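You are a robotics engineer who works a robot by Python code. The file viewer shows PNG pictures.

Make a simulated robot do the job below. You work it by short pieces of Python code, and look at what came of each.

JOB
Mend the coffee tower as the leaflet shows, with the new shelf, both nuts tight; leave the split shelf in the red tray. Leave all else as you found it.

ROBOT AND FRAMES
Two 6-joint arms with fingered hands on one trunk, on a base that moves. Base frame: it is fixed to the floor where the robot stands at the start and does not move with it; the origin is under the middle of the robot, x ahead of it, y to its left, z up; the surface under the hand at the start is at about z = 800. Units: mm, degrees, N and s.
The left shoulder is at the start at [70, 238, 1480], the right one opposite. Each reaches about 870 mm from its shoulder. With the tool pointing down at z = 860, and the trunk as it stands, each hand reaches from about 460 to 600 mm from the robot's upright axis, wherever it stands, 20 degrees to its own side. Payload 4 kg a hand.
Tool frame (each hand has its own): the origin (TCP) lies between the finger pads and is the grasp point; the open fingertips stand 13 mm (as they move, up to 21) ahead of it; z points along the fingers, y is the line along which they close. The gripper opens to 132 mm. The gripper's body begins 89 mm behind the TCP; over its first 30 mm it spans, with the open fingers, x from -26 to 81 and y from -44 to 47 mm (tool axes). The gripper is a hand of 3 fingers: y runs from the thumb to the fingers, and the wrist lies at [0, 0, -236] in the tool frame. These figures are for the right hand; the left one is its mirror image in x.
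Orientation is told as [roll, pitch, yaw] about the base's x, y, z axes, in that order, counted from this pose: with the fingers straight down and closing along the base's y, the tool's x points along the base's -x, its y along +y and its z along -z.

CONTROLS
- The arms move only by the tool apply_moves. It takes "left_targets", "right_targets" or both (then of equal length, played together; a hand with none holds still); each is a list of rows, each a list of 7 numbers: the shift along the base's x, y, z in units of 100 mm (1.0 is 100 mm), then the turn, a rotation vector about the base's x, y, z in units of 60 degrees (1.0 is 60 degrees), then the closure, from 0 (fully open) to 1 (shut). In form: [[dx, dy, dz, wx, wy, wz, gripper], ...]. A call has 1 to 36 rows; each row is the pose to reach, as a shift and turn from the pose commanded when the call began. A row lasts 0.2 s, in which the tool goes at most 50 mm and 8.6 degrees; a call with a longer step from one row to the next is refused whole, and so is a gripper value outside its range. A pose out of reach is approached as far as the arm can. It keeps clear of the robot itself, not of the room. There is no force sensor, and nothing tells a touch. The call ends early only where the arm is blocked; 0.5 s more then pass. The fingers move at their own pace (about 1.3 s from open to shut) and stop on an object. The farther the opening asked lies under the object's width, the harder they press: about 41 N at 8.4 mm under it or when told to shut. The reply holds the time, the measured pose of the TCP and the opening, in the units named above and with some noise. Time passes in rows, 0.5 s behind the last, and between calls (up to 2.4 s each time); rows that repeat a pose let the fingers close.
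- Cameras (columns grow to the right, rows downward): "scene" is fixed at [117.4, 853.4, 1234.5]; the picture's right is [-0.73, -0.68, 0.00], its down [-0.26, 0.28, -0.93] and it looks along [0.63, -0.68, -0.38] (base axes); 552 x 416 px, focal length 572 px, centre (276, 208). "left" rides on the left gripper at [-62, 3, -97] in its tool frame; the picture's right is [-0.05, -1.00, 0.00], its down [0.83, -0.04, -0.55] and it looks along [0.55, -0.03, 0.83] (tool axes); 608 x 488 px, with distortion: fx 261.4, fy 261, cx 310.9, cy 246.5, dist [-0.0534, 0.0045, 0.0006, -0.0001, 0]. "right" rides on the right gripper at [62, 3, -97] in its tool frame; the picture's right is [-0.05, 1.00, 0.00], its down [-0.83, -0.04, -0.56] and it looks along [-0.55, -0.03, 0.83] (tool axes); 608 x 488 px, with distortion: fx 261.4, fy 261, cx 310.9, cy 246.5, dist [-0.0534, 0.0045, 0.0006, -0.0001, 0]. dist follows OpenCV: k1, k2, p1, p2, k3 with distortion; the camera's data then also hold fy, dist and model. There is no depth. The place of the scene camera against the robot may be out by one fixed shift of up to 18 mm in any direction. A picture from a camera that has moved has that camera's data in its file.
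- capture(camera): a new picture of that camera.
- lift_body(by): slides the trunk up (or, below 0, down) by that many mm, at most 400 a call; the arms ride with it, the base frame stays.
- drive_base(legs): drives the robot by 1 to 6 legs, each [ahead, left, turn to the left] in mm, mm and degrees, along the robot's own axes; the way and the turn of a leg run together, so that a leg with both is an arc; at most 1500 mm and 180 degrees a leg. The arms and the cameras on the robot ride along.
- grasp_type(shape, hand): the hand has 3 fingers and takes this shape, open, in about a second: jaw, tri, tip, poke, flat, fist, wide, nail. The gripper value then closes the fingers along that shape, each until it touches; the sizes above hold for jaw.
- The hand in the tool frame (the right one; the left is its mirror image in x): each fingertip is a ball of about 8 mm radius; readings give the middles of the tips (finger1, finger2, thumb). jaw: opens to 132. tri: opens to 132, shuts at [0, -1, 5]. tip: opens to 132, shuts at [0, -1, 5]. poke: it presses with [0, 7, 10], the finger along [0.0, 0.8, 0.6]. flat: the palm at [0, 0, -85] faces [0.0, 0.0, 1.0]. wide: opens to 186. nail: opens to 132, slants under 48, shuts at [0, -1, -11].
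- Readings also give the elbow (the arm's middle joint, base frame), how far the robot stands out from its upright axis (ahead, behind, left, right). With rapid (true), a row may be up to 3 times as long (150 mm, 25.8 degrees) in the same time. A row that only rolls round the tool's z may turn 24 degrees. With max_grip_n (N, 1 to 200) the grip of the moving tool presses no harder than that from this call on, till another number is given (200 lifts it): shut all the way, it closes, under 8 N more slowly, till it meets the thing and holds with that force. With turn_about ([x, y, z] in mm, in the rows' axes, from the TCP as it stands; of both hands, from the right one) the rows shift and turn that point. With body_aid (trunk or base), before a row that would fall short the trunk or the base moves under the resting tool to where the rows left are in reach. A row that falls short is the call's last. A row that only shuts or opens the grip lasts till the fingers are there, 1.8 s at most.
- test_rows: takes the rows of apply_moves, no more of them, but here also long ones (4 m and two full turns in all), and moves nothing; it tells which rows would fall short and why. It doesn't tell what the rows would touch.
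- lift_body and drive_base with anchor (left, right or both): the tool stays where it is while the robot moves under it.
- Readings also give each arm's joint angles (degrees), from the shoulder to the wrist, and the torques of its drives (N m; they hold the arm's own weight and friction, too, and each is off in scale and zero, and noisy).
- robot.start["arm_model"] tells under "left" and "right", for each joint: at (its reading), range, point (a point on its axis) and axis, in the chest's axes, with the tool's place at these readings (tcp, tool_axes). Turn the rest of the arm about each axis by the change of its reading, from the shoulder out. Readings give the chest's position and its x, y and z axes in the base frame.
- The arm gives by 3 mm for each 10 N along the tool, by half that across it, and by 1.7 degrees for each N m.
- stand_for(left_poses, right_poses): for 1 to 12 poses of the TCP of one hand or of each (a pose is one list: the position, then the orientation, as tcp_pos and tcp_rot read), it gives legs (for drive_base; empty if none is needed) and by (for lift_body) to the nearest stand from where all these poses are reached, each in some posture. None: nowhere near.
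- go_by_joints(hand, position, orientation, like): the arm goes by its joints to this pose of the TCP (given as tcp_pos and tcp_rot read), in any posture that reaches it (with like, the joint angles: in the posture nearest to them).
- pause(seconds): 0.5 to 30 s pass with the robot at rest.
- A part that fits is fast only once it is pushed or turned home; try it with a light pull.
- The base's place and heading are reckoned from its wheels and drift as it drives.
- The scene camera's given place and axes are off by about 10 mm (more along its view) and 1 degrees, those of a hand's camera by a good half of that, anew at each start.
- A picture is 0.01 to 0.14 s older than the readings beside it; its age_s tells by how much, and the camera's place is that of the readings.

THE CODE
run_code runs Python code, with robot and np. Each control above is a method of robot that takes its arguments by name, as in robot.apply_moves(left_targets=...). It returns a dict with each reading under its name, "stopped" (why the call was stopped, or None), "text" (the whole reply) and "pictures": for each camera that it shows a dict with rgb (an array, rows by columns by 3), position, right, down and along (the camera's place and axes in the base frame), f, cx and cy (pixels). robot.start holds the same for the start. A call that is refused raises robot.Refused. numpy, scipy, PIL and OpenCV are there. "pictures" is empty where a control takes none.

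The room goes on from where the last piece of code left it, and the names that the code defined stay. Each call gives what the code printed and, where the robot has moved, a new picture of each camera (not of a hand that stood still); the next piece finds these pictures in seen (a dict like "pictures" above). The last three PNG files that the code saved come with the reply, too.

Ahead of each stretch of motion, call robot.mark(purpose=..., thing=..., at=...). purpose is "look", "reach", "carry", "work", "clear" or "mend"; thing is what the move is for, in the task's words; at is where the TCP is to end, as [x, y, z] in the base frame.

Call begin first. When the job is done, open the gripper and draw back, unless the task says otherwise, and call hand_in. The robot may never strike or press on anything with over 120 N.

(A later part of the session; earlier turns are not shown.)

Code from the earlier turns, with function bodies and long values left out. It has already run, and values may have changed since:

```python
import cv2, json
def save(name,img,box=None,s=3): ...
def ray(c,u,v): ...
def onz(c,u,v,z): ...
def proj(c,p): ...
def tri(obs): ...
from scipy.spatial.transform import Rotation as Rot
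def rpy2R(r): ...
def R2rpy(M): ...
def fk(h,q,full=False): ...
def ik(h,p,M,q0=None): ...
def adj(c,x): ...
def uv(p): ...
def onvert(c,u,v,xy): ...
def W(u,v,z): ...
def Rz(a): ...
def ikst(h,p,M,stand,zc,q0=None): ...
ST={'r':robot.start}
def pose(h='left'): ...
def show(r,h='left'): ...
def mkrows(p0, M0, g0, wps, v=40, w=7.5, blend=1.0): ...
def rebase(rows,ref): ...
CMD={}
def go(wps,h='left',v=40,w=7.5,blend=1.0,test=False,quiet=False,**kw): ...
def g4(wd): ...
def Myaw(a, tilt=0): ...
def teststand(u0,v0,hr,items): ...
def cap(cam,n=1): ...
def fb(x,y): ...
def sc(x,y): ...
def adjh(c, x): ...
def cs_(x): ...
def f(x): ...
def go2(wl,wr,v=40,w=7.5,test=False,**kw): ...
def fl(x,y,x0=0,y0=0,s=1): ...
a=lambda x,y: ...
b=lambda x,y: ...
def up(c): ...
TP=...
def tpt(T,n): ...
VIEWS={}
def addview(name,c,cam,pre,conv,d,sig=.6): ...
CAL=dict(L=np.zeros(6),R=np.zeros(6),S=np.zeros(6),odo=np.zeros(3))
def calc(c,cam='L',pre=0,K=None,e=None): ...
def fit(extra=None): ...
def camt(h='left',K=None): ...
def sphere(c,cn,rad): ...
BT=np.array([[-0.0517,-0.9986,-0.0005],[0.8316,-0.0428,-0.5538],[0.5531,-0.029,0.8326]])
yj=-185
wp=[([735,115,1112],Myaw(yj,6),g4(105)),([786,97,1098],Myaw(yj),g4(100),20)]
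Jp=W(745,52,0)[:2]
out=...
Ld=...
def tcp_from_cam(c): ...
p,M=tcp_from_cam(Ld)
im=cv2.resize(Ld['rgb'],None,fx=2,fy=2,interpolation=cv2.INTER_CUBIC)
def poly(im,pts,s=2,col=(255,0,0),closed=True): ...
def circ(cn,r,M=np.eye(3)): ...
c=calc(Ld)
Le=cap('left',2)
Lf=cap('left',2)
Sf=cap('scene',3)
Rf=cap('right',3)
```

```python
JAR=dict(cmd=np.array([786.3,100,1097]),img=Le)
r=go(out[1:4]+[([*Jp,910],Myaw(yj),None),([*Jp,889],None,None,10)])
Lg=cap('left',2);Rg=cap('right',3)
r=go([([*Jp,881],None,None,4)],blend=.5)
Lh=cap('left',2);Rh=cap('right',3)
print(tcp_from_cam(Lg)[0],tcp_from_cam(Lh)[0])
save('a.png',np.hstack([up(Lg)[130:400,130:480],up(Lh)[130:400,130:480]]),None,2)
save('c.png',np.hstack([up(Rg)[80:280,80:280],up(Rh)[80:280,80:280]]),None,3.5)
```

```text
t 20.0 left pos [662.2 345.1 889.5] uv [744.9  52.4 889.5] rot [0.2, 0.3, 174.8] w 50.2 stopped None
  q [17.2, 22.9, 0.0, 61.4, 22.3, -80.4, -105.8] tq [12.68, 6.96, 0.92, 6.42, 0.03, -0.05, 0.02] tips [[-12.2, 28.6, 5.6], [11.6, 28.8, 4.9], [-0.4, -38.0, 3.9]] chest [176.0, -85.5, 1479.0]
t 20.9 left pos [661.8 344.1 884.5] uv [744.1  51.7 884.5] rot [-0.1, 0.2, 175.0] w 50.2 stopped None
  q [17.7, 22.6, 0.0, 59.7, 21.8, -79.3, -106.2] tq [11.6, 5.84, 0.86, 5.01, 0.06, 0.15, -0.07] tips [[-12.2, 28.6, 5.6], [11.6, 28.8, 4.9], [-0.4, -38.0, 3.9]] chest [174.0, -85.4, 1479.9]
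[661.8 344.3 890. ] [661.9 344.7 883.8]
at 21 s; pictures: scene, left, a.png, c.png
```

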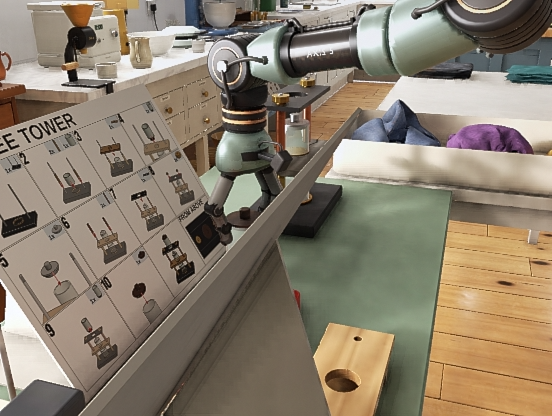

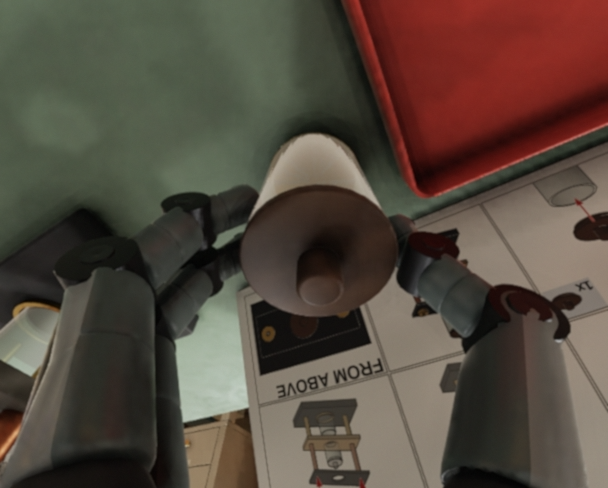

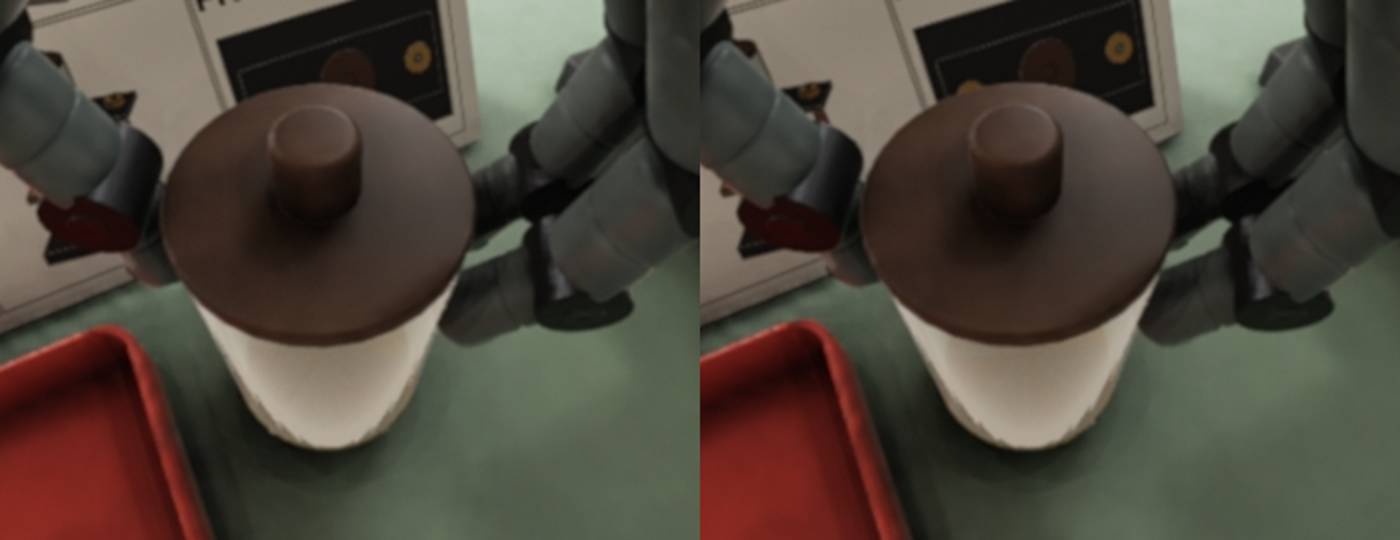

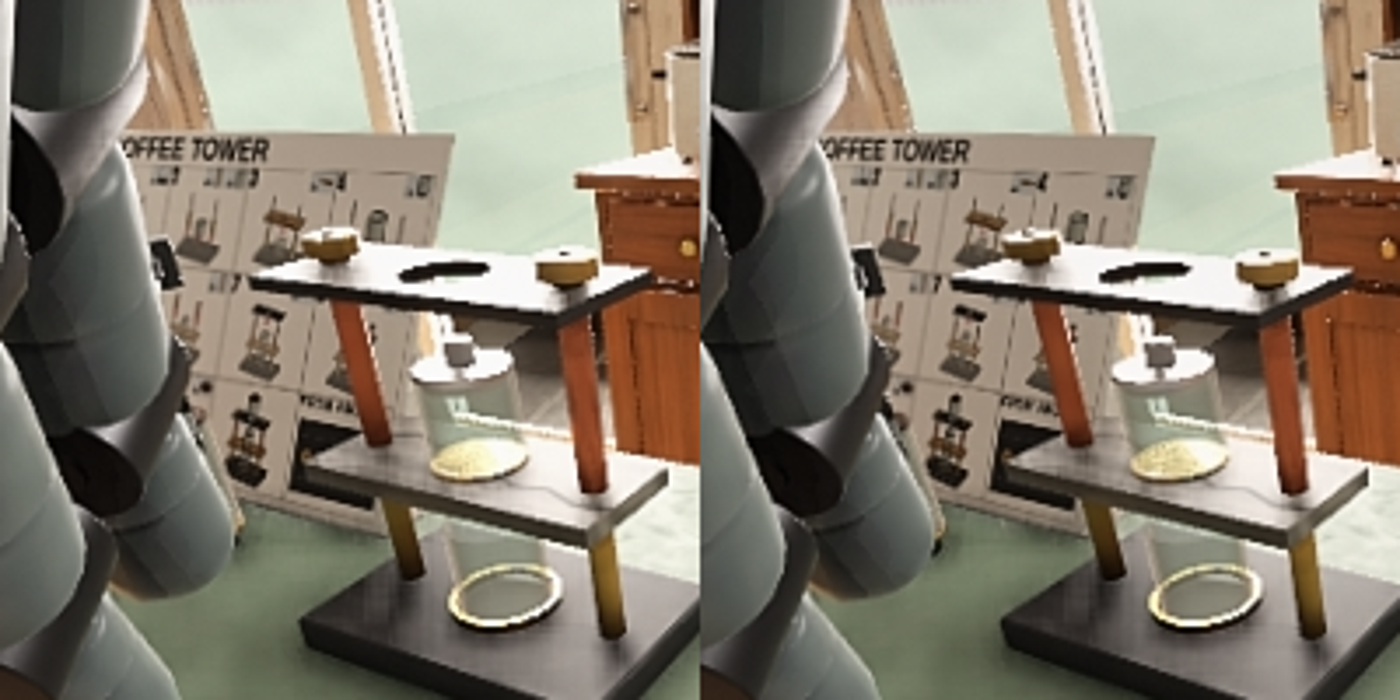

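```python
JAR['park']=np.array([*Jp,883.3])
def rod(s): return tpt(TP,'zn_'+s)[:2]
print(rod('L'),rod('R'))
wp1=[([*Jp,883.3],None,g4(62)),([*Jp,884],None,g4(88)),([*Jp,940],None,None,25)]
wp2=[([678,312,1035],Myaw(-195),g4(75)),([728,228,1078],Myaw(-205),g4(62)),([753,173,1068],Myaw(-215),g4(56),25)]
if go(wp1+wp2,test=True):
    robot.mark(purpose='clear',thing='water jar',at=[*Jp,940])
    go(wp1,quiet=True);Li=cap('left',2)
    robot.mark(purpose='reach',thing='left nut',at=[753,173,1043])
    r=go(wp2)
    Lj=cap('left',3);Sj=cap('scene',3);Rj=cap('right',3)
    print(tcp_from_cam(Lj)[0])
    save('a.png',Lj['rgb'],(100,60,500,380),3.5)
    save('b.png',Le['rgb'],(200,60,520,340),4)
    save('c.png',Li['rgb'],None,1.5)
```

```text
[753.1 170.7] [817.8  25.4]
16 every row is in reach
left fingertips at the last pose, as now bent (base frame): [[726.0, 156.0, 1064.0], [746.0, 142.0, 1064.0], [775.0, 204.0, 1065.0]]
t 25.4 left pos [ 754.   170.8 1069.4] uv [ 759.6 -144.  1069.4] rot [0.0, -0.2, 145.0] w 55.5 stopped None
  q [33.3, 3.0, 0.0, 76.5, 2.4, -109.7, -125.6] tq [15.62, 1.39, 0.89, 6.75, 0.21, -0.03, 0.0] tips [[-12.0, 35.0, 4.4], [11.7, 35.2, 5.0], [0.2, -36.5, 4.2]] chest [176.9, -85.8, 1479.6]
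[ 751.9  172.6 1068.9]
at 25 s; pictures: scene, left, a.png, b.png, c.png
```

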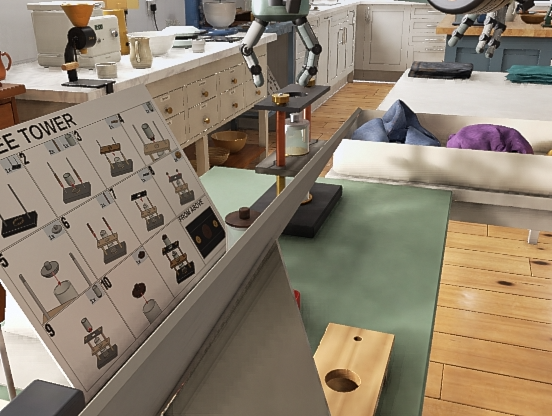

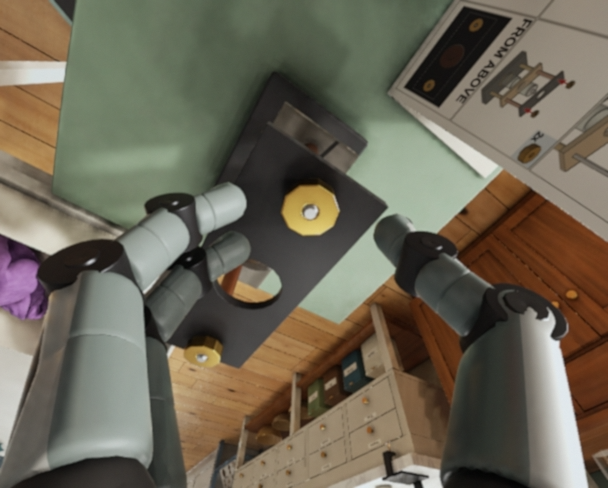

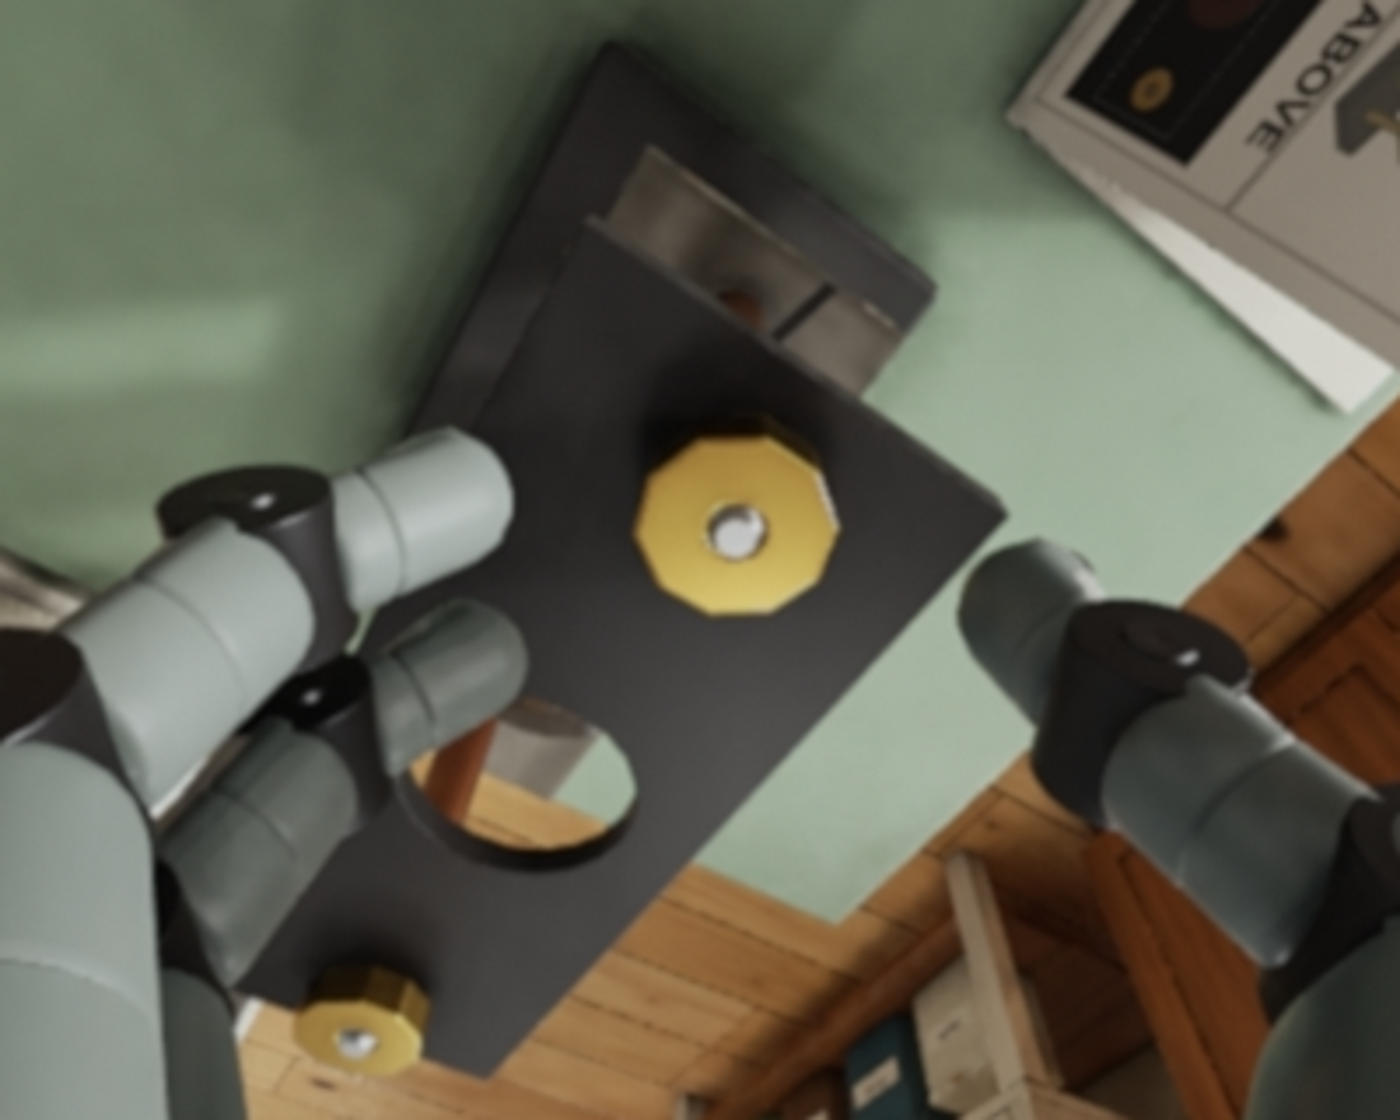

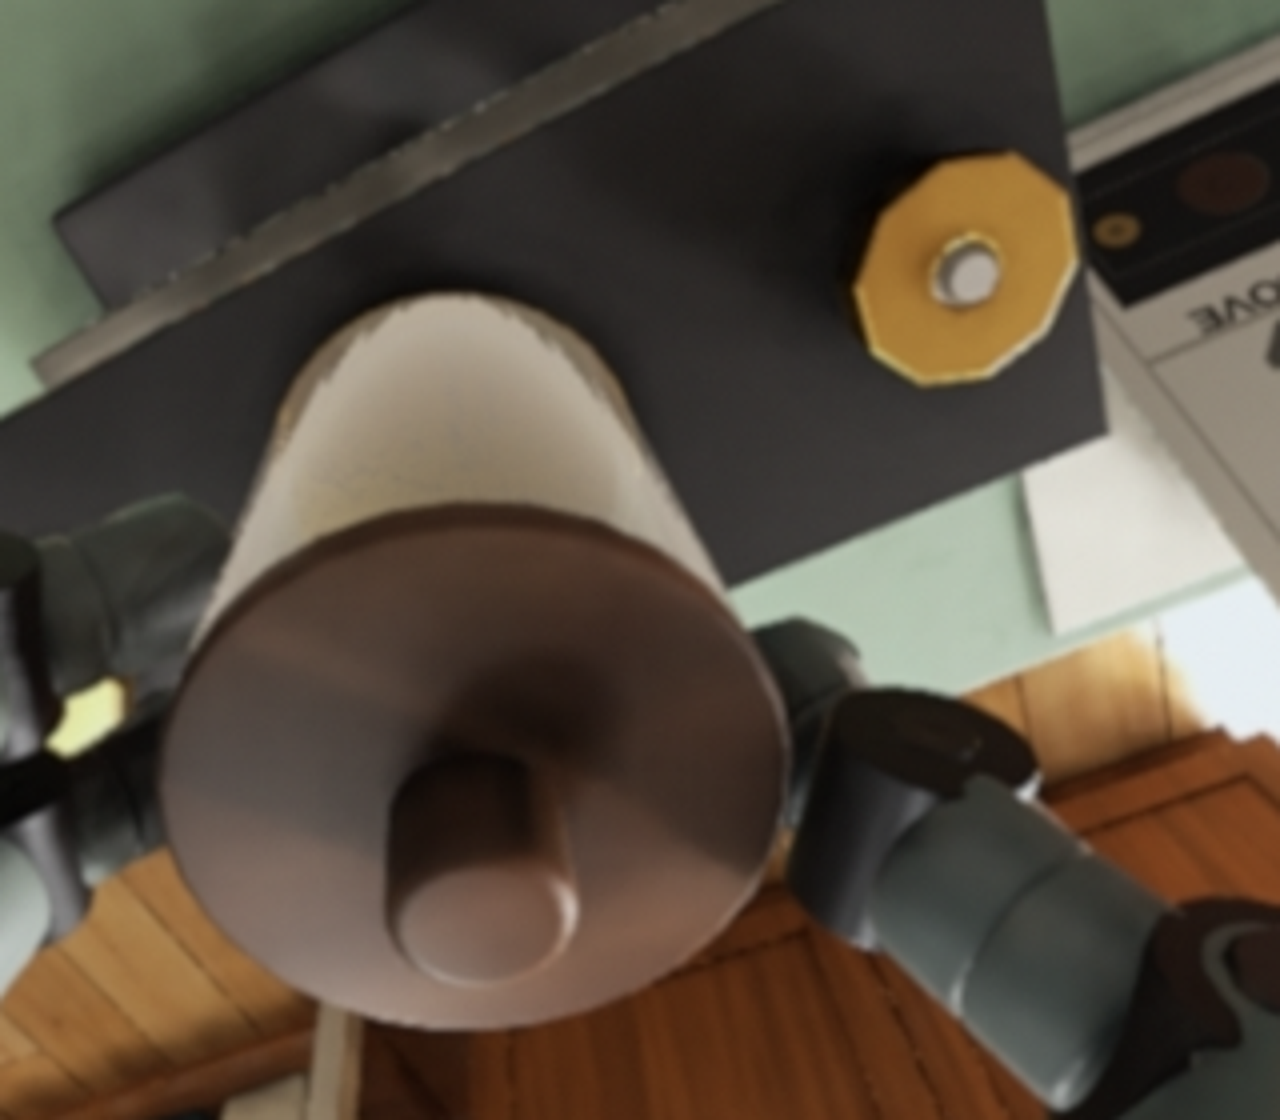

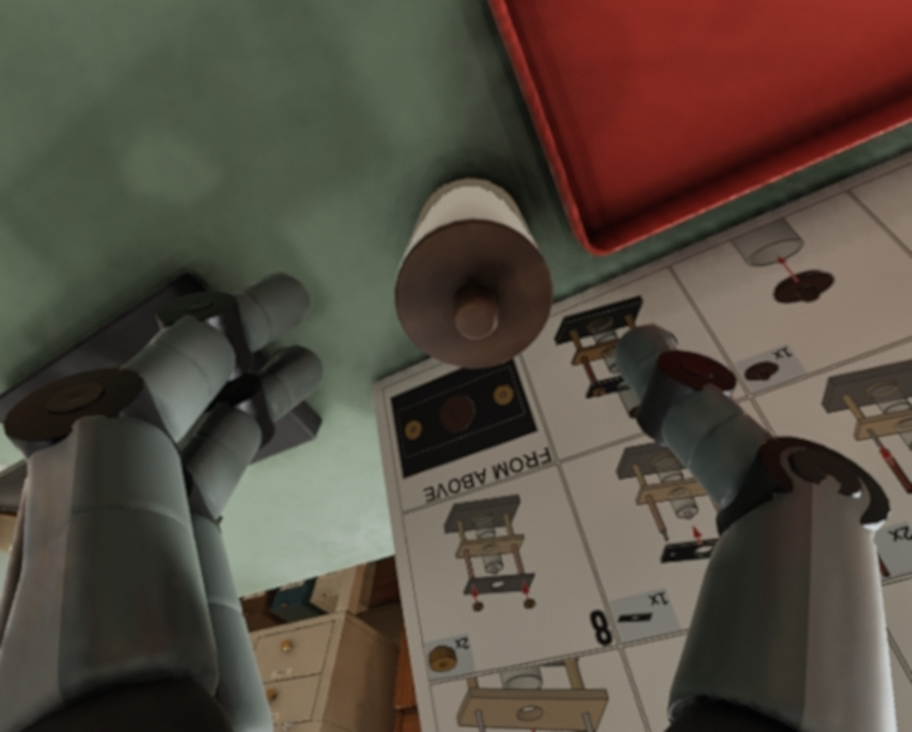

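```python
def cr(x0,y0,s): return lambda x,y:(x0+(x+.5)/s-.5,y0+(y+.5)/s-.5)
addview('Lj',Lj,'L',0,cr(100,60,3.5),dict(p_NL=(587,222),p_FL=(1008,515),p_NR=(235,988),p_FR=(486,1079),s_NL=(650,147),s_FL=(905,332),b_FL=(935,292),zn_L=(737,526),zr_L=(736,535),zn_R=(358,1037),zr_R=(355,1045)))
addview('Le',Le,'L',0,cr(200,60,4),dict(p_FL=(1109,433),zn_L=(966,269),zr_L=(971,275),b_NR=(52,222),s_NR=(29,362)))
VIEWS['Sa']['o'].pop('zr_L',None)
pe,Me=tcp_from_cam(Le);jc=pe+Me@[-.3,-3.6,5];cv_=cr(200,60,4)
def extra(T,K):
    c=calc(Le,'L',0,K);r=[]
    r+=list((onz(c,*cv_(482,924),T['zk'])[:2]-jc[:2])/.8)
    q=[onz(c,*cv_(*x),T['zl'])[:2] for x in[(160,775),(790,770),(475,527),(475,1029)]]
    d=[np.linalg.norm(x-jc[:2]) for x in q];r+=[(d[0]-d[1])/1.2,(d[2]-d[3])/1.2]
    r+=[(T['zt']-801)/1.5]
    return r
fit(extra);print(rod('L'),rod('R'),np.array(extra(TP,CAL)))
```

```text
Lc rms 0.49 e [ 0.1  0.2  0.1  0.1  0.  -0. ] [('s_FR', array([1.4, 0.2]))]
Rc rms 0.36 e [ 0.  -0.1 -0.2 -0.1  0.  -0. ] [('b_NR', array([1.4, 0. ]))]
Lb rms 0.56 e [-0.  -0.1  0.2 -0.  -0.1 -0.1] [('s_NL', array([-0.4, -1.7]))]
Rb rms 0.4 e [-0.   0.1  0.1  0.1 -0.   0. ] []
Sa rms 0.29 e [-0.  0.  0.  0.  0.  0.] []
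Ld rms 0.74 e [-0.3  0.1  0.1  0.  -0.   0.1] [('p_FR', array([1.5, 0.1])), ('zn_R', array([0.1, 1.9])), ('zk', array([-0.2, -1.4]))]
Lj rms 2.75 e [-0.1 -0.1 -0.2  0.   0.   0. ] [('p_NR', array([-12.2,  -3.8]))]
Le rms 0.39 e [ 0.4 -0.2 -0.1 -0.  -0.  -0. ] []
{'cx': (784.9, 0.8), 'cy': (99.9, 0.6), 'yaw': (23.9, 0.2), 'zt': (801.2, 1.2), 'zb': (820.7, 1.4), 'bw': (69.1, 0.5), 'bl': (109.8, 0.7), 'zs': (916.8, 1.4), 'sw': (39.7, 0.4), 'sl': (101.7, 0.7), 'zp': (1027.3, 1.6), 'pw': (39.9, 0.3), 'pl': (101.2, 0.6), 'rs': (79.3, 0.5), 'zn': (1041.2, 1.6), 'zr': (1043.4, 1.7), 'zk': (1131.7, 2.0), 'zl': (1117.0, 2.0), 'zj': (1030.8, 1.7), 'zc': (921.5, 1.5), 'zg': (827.1, 1.7)}
{'L': array([-0.24,  1.01,  0.92, -0.65,  0.3 ,  0.22]), 'R': array([ 3.66, -3.15, 10.09,  0.31,  0.23,  0.06]), 'S': array([ -6.26,   5.14, -25.48,  -0.73,  -0.29,   0.41]), 'odo': array([-1.32,  0.86,  0.02])} sdL [0.57 1.16 2.19 0.13 0.15 0.16]
[752.7 172.4] [817.1  27.4] [-0.3  0.1  0.3 -0.8  0.2]
at 25 s; pictures: none, as the robot has not moved
```

```python
VIEWS['Lj']['o'].pop('p_NR')
off=np.array([-1.,-.7,.7]);CMD['left']=(CMD['left'][0]+off,Rot.from_euler('xyz',[.2,0,-.1],degrees=True).as_matrix()@CMD['left'][1])
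JAR['cmd']=JAR['cmd']+off;JAR['park']=JAR['park']+off
def state(n=2):
    c=cap('left',n);p,M=tcp_from_cam(c);d=p-CMD['left'][0] if 'left' in CMD else 0
    with np.printoptions(precision=2): print('  cam-tcp',p,'rpy',R2rpy(M),'minus cmd',d,'drot',np.degrees(Rot.from_matrix(M@CMD['left'][1].T).as_rotvec()) if 'left' in CMD else 0)
    return c
robot.mark(purpose='reach',thing='left nut',at=[*rod('L'),1043])
r=go([([*rod('L'),1043],Myaw(-254),g4(46),8)])
Lk=state(3);Sk=cap('scene',3);Rk=cap('right',3)
save('a.png',Lk['rgb'],(150,60,500,400),3.5)
save('b.png',Sk['rgb'],(245,60,345,125),10)
save('c.png',up(Rk),(130,90,280,190),6)
```

```text
t 27.2 left pos [ 753.8  172.6 1043.4] uv [ 760.1 -142.3 1043.4] rot [0.3, 0.1, 106.0] w 46.2 stopped None
  q [32.5, 2.9, 0.0, 73.2, 2.7, -106.0, -164.6] tq [16.23, 1.14, 0.84, 6.18, 0.02, -0.03, -0.01] tips [[-11.8, 31.3, 5.6], [12.6, 32.0, 4.7], [0.3, -32.1, 3.9]] chest [176.9, -85.8, 1479.6]
  cam-tcp [ 752.75  173.24 1044.03] rpy [  0.46   0.04 106.  ] minus cmd [0.01 0.84 1.03] drot [-0.17  0.43  0.  ]
at 27 s; pictures: scene, left, a.png, b.png, c.png
```

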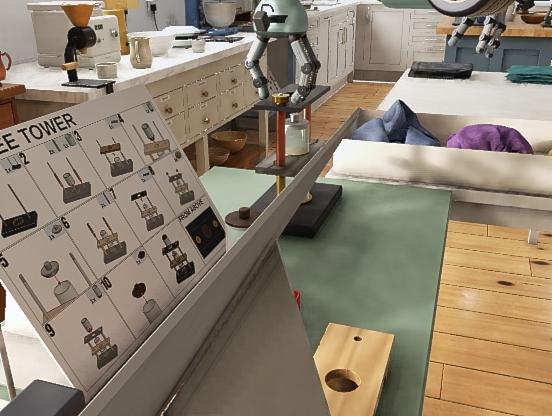

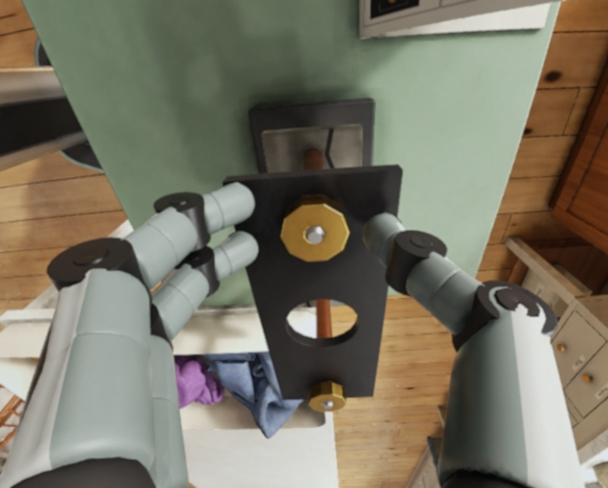

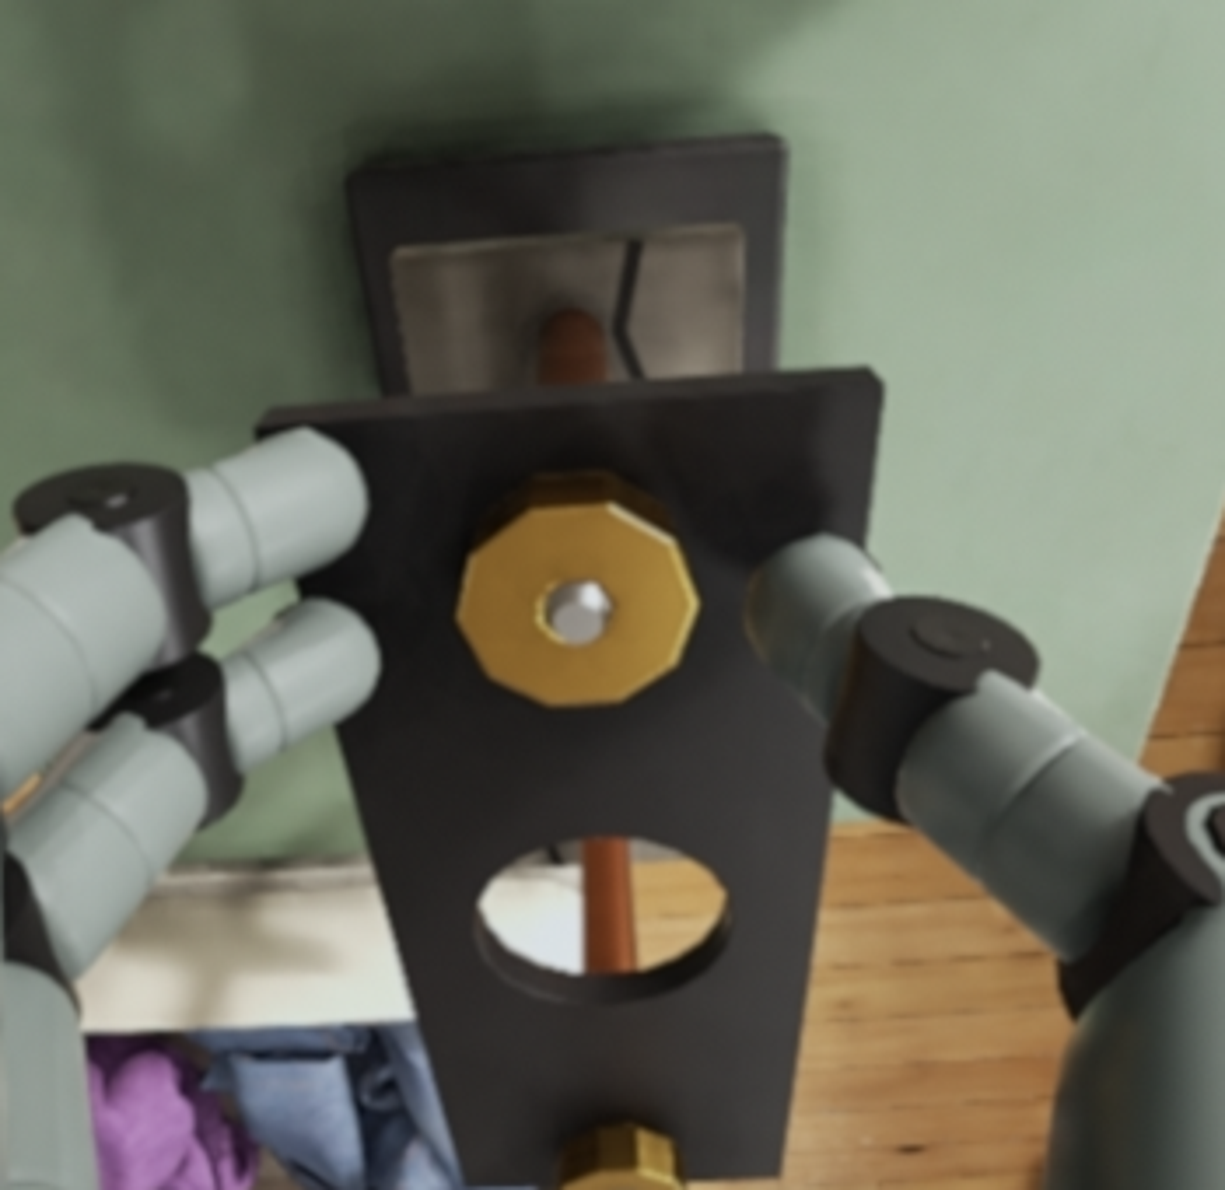

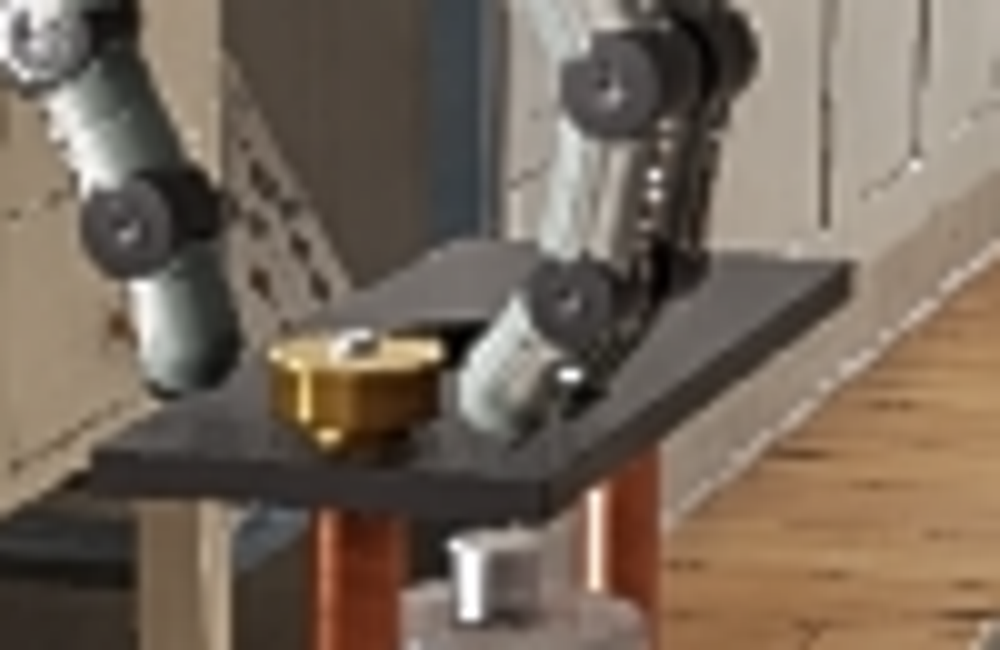

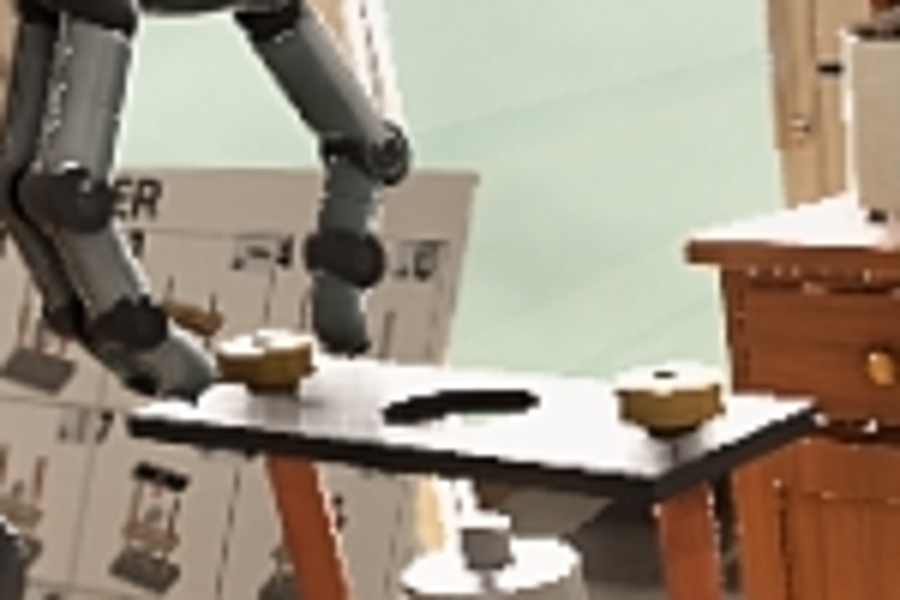

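```python
addview('Lk',Lk,'L',0,cr(150,60,3.5),dict(p_NL=(254,431),p_FL=(884,386),p_FR=(781,1176),s_NL=(392,257),s_FL=(744,233),b_NL=(346,185),b_FL=(787,150),zn_L=(578,602),zr_L=(576,614)))
fit(extra);print(rod('L'),rod('R'))
zL=1041.2
robot.mark(purpose='work',thing='left nut (unscrew)',at=[*rod('L'),zL])
r=go([([*rod('L'),zL],None,g4(34),4),(None,None,1.0)],max_grip_n=25,blend=.5)
Ll=state(2);Sl=cap('scene',2)
r=go([(None,Myaw(-248),None)],w=3,blend=.5)
Lm=state(2);Sm=cap('scene',2)
save('a.png',np.hstack([Ll['rgb'][80:330,200:420],Lm['rgb'][80:330,200:420]]),None,3.5)
save('b.png',np.hstack([Sl['rgb'][60:240,235:350],Sm['rgb'][60:240,235:350]]),None,5)
```

```text
Lc rms 0.54 e [ 0.2  0.3  0.   0.1 -0.  -0. ] [('s_FR', array([1.4, 0.3]))]
Rc rms 0.39 e [ 0.  -0.1 -0.2 -0.1  0.  -0. ] [('b_NR', array([1.5, 0. ]))]
Lb rms 0.61 e [-0.  -0.1  0.2 -0.  -0.1 -0.1] [('p_NR', array([-1.4, -0.1])), ('s_NL', array([-0.4, -1.7])), ('b_FL', array([0.1, 1.4]))]
Rb rms 0.44 e [-0.   0.1  0.1  0.1 -0.   0. ] []
Sa rms 0.27 e [-0.  0. -0.  0.  0.  0.] []
Ld rms 0.68 e [-0.2  0.1  0.2  0.  -0.   0. ] [('p_FR', array([1.6, 0.1])), ('zn_R', array([-0. ,  1.6]))]
Lj rms 0.31 e [ 0.1  0.3 -0.1  0.  -0.   0.1] []
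Le rms 0.38 e [ 0.6 -0.2 -0.  -0.  -0.  -0. ] []
Lk rms 0.86 e [-1.1 -0.6  0.2  0.   0.1  0.2] [('p_FR', array([1.4, 0.2])), ('b_FL', array([-0.3, -1.8])), ('zn_L', array([-0.5,  1.4]))]
{'cx': (786.1, 0.8), 'cy': (99.6, 0.6), 'yaw': (23.8, 0.2), 'zt': (801.1, 1.2), 'zb': (820.7, 1.4), 'bw': (69.3, 0.5), 'bl': (109.6, 0.7), 'zs': (916.9, 1.4), 'sw': (39.9, 0.3), 'sl': (101.7, 0.6), 'zp': (1027.5, 1.5), 'pw': (40.1, 0.3), 'pl': (101.2, 0.6), 'rs': (79.5, 0.5), 'zn': (1041.2, 1.6), 'zr': (1043.4, 1.6), 'zk': (1132.3, 2.0), 'zl': (1117.6, 2.0), 'zj': (1031.0, 1.7), 'zc': (921.6, 1.5), 'zg': (827.0, 1.7)}
{'L': array([-0.32,  2.14,  1.36, -0.58,  0.29,  0.2 ]), 'R': array([ 3.52, -3.24,  9.89,  0.29,  0.14,  0.13]), 'S': array([ -8.06,   5.42, -26.12,  -0.69,  -0.23,   0.42]), 'odo': array([-1.31,  1.15,  0.02])} sdL [0.58 1.15 2.04 0.12 0.15 0.16]
[754.  172.4] [818.2  26.9]
t 28.5 left pos [ 755.1  173.2 1040.9] uv [ 761.5 -142.3 1040.9] rot [0.3, 0.1, 106.1] w 24.6 stopped None
  q [32.7, 3.1, 0.0, 72.5, 2.8, -105.3, -164.6] tq [15.4, 1.03, 1.13, 6.36, 0.36, -0.78, -0.02] tips [[-12.0, 15.4, 2.6], [11.4, 19.1, 3.2], [-0.3, -19.9, 2.4]] chest [177.1, -85.3, 1479.9]
  cam-tcp [ 754.99  174.1  1039.72] rpy [  0.44   0.04 106.11] minus cmd [ 1.01  1.74 -1.48] drot [-0.16  0.41  0.11]
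t 29.3 left pos [ 754.6  172.9 1041. ] uv [ 761.  -142.3 1041. ] rot [0.2, 0.3, 111.9] w 23.9 stopped None
  q [32.3, 3.2, 0.0, 73.0, 3.2, -105.3, -158.6] tq [15.42, -0.19, 0.75, 6.5, 0.34, -0.85, -0.02] tips [[-11.8, 14.6, 3.3], [10.9, 18.7, 5.3], [-0.3, -19.9, 2.4]] chest [177.3, -84.9, 1479.9]
  cam-tcp [ 755.14  174.2  1041.85] rpy [  0.38   0.43 111.94] minus cmd [1.16 1.84 0.65] drot [-0.54  0.19 -0.06]
at 29 s; pictures: scene, left, a.png, b.png
```

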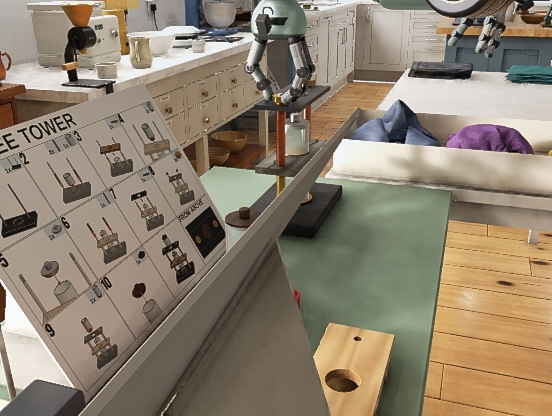

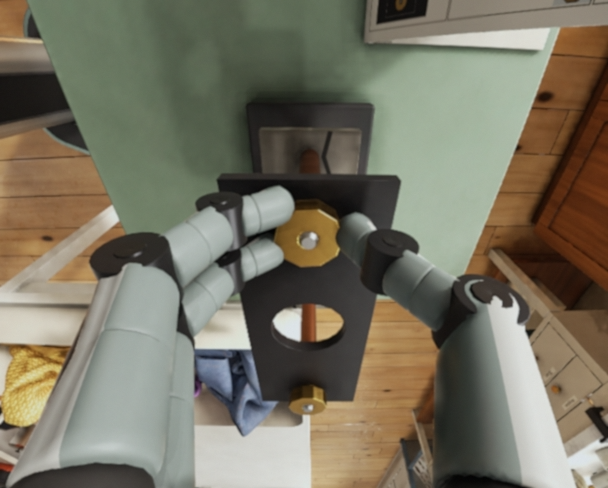

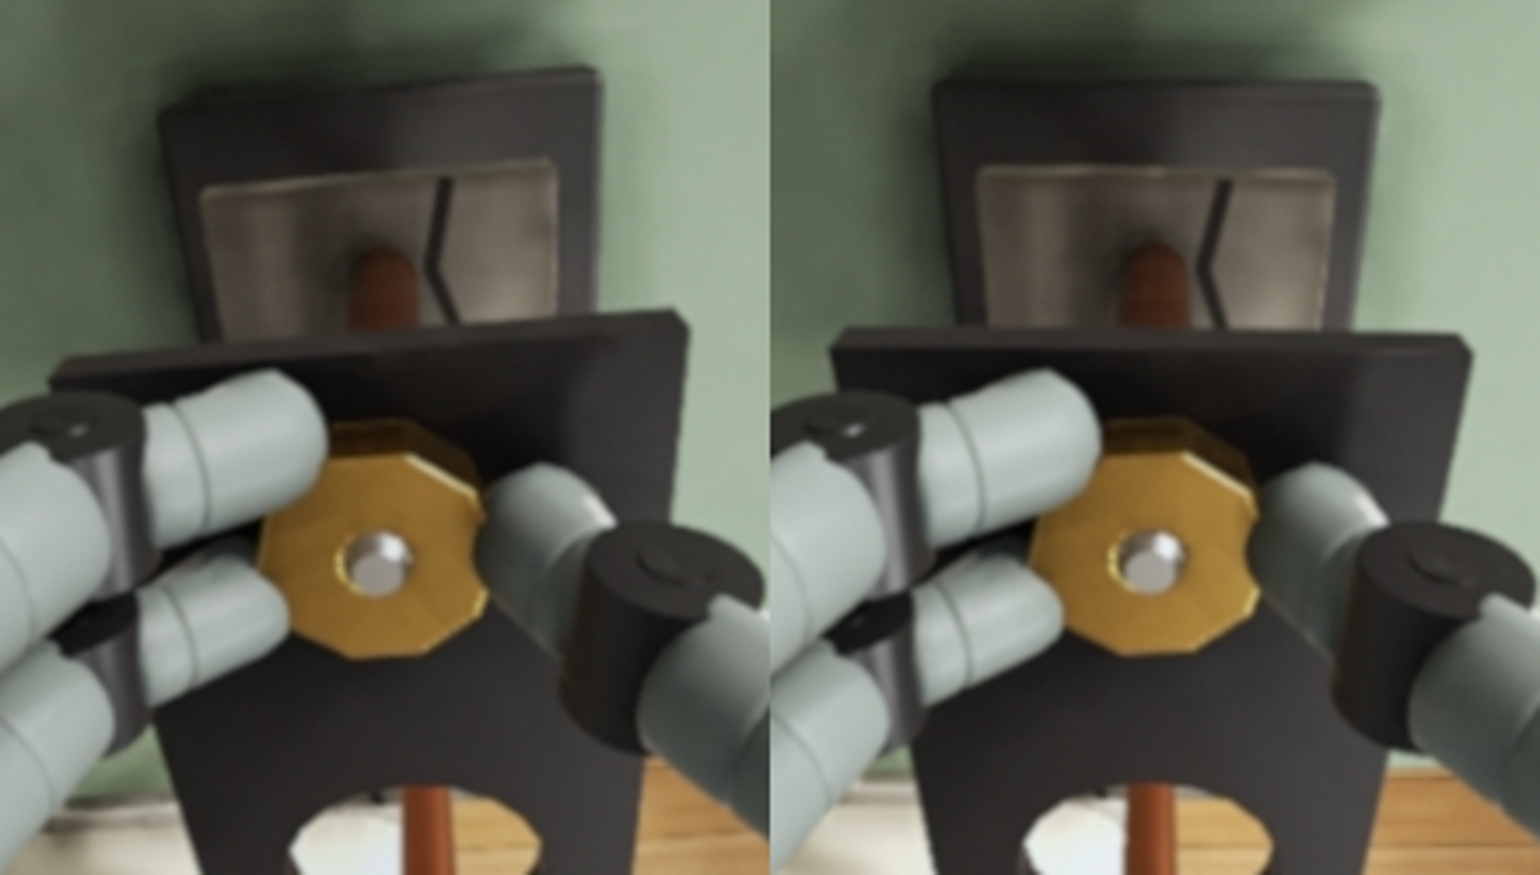

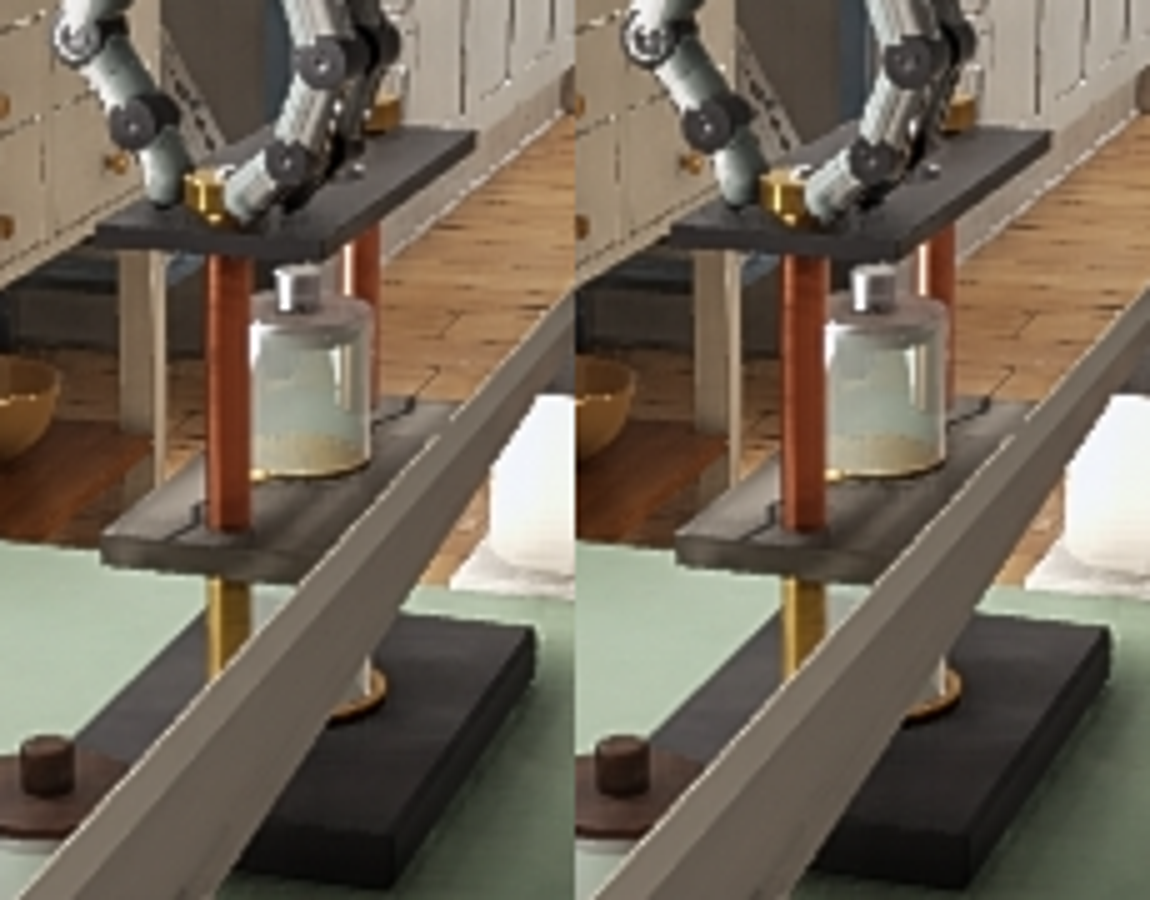

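```python
def nutfit(c,guess=None,rad=14.6,dbg=False):
    # centre of the nut's bore rim / rod from the bright top face
    pass
def intool(u,v,zt_):
    return onz(camt(),u,v,zt_)
def bright_top(c,box):
    x0,y0,x1,y1=box;im=c['rgb'][y0:y1,x0:x1].astype(float)
    return im
print('nut in tool',intool(*cr(200,80,3.5)(1146-770,557),0.5),'world',onz(calc(Lm),*cr(200,80,3.5)(1146-770,557),1041.2),onz(calc(Ll),*cr(200,80,3.5)(373,560),1041.2))
rL=np.array([754.3,172.8])
r=go([([*rL,zL+1],Myaw(-110),None)],w=15,blend=.7)
Ln=state(2);Sn=cap('scene',3)
save('a.png',np.hstack([Lm['rgb'][130:330,200:420],Ln['rgb'][130:330,200:420]]),None,3.5)
save('b.png',np.hstack([Sm['rgb'][60:130,245:340],Sn['rgb'][60:130,245:340]]),None,8)
```

```text
nut in tool [2.7 1.  0.5] world [ 755.2  171.2 1041.2] [ 754.2  171.9 1041.2]
t 31.8 left pos [ 753.4  169.1 1041. ] uv [ 758.3 -145.3 1041. ] rot [0.0, 0.0, -109.8] w 23.4 stopped None
  q [32.3, 2.7, 0.0, 73.1, 2.5, -105.3, -20.3] tq [17.63, 3.74, 1.09, 7.9, -1.05, 0.66, 0.01] tips [[-12.7, 15.8, 3.6], [10.9, 18.7, 5.3], [-0.3, -19.9, 2.4]] chest [175.3, -85.9, 1479.2]
  cam-tcp [ 752.62  169.5  1042.34] rpy [   0.01    0.04 -109.81] minus cmd [-1.68 -3.3   0.14] drot [ 0.03 -0.02  0.19]
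at 32 s; pictures: scene, left, a.png, b.png
```

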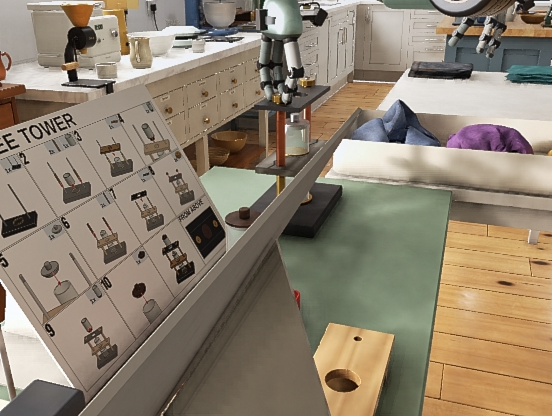

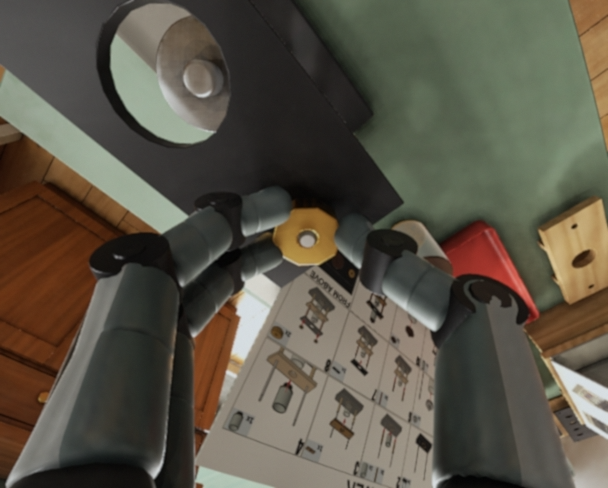

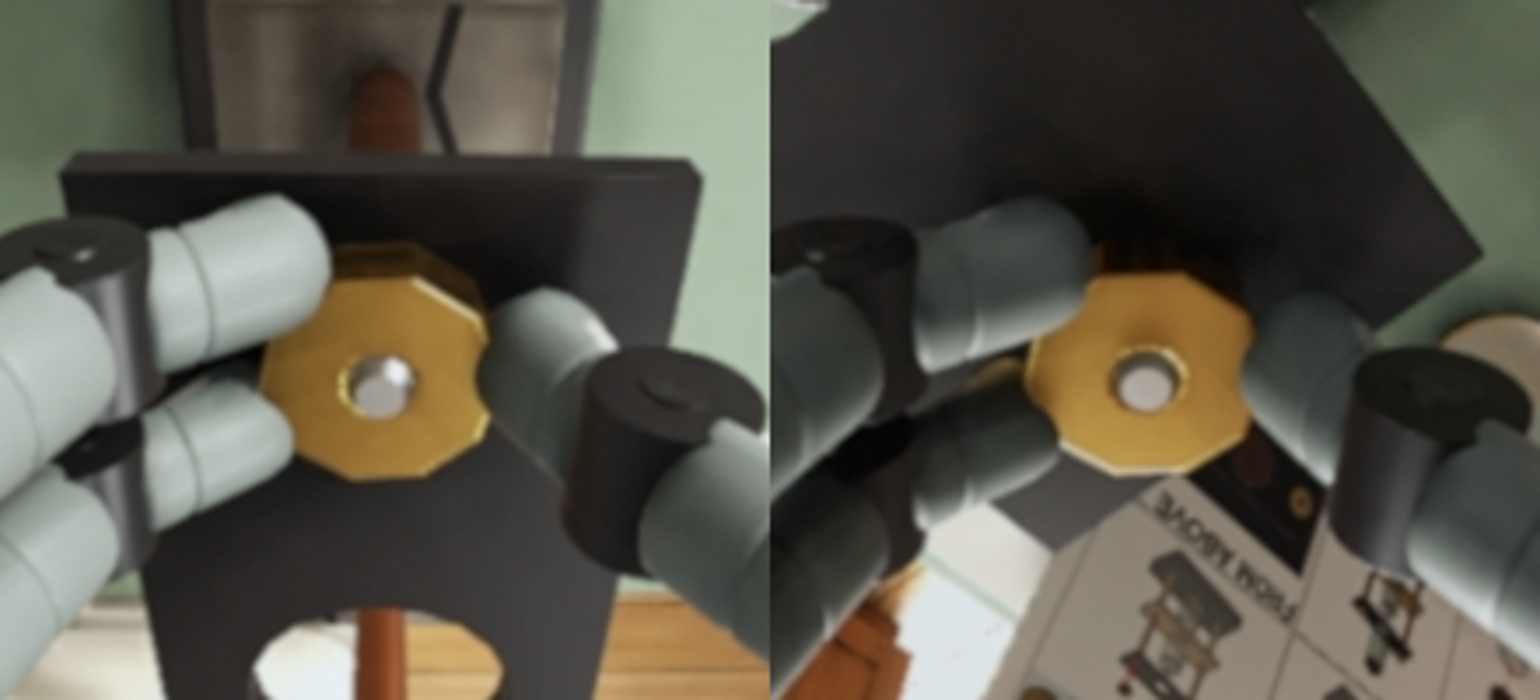

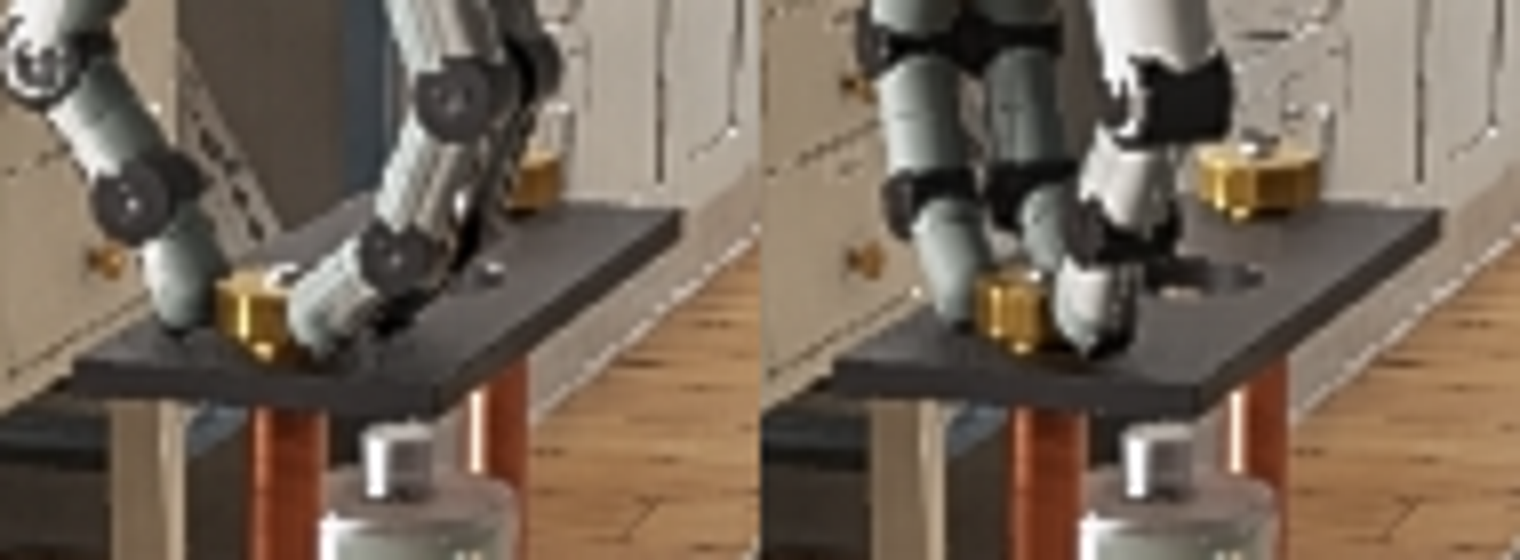

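```python
RODS={'L':np.array([755.0,171.3])}
def turn(s,y0,y1,z0,z1,nt,w=20,g=None,**kw):
    n=max(2,int(abs(y1-y0)/15)+1);wps=[]
    for i in range(1,n+1):
        y=y0+(y1-y0)*i/n;M=Myaw(y);p=np.r_[RODS[s],z0+(z1-z0)*i/n]-M@[nt[0],nt[1],0]
        wps.append((p,M,g))
    return wps
r=go(turn('L',-110,76,zL+1,zL+2,(2.6,1.3)),w=20,blend=.7)
Lo=state(2);So=cap('scene',3)
save('a.png',np.hstack([Ln['rgb'][170:300,240:380],Lo['rgb'][170:300,240:380]]),None,5)
save('b.png',np.hstack([Sm['rgb'][60:130,245:340],So['rgb'][60:130,245:340]]),None,8)
```

```text
Traceback (most recent call last):
  File "code26", line 9, in <module>
    r=go(turn('L',-110,76,zL+1,zL+2,(2.6,1.3)),w=20,blend=.7)
  File "code7", line 49, in go
    r=robot.apply_moves(**{h+'_targets':part},**kw);ST['r']=r;GR[h]=part[-1][6]
Refused: row 2 steps farther than a row can; nothing moved
at 32 s; pictures: scene
```

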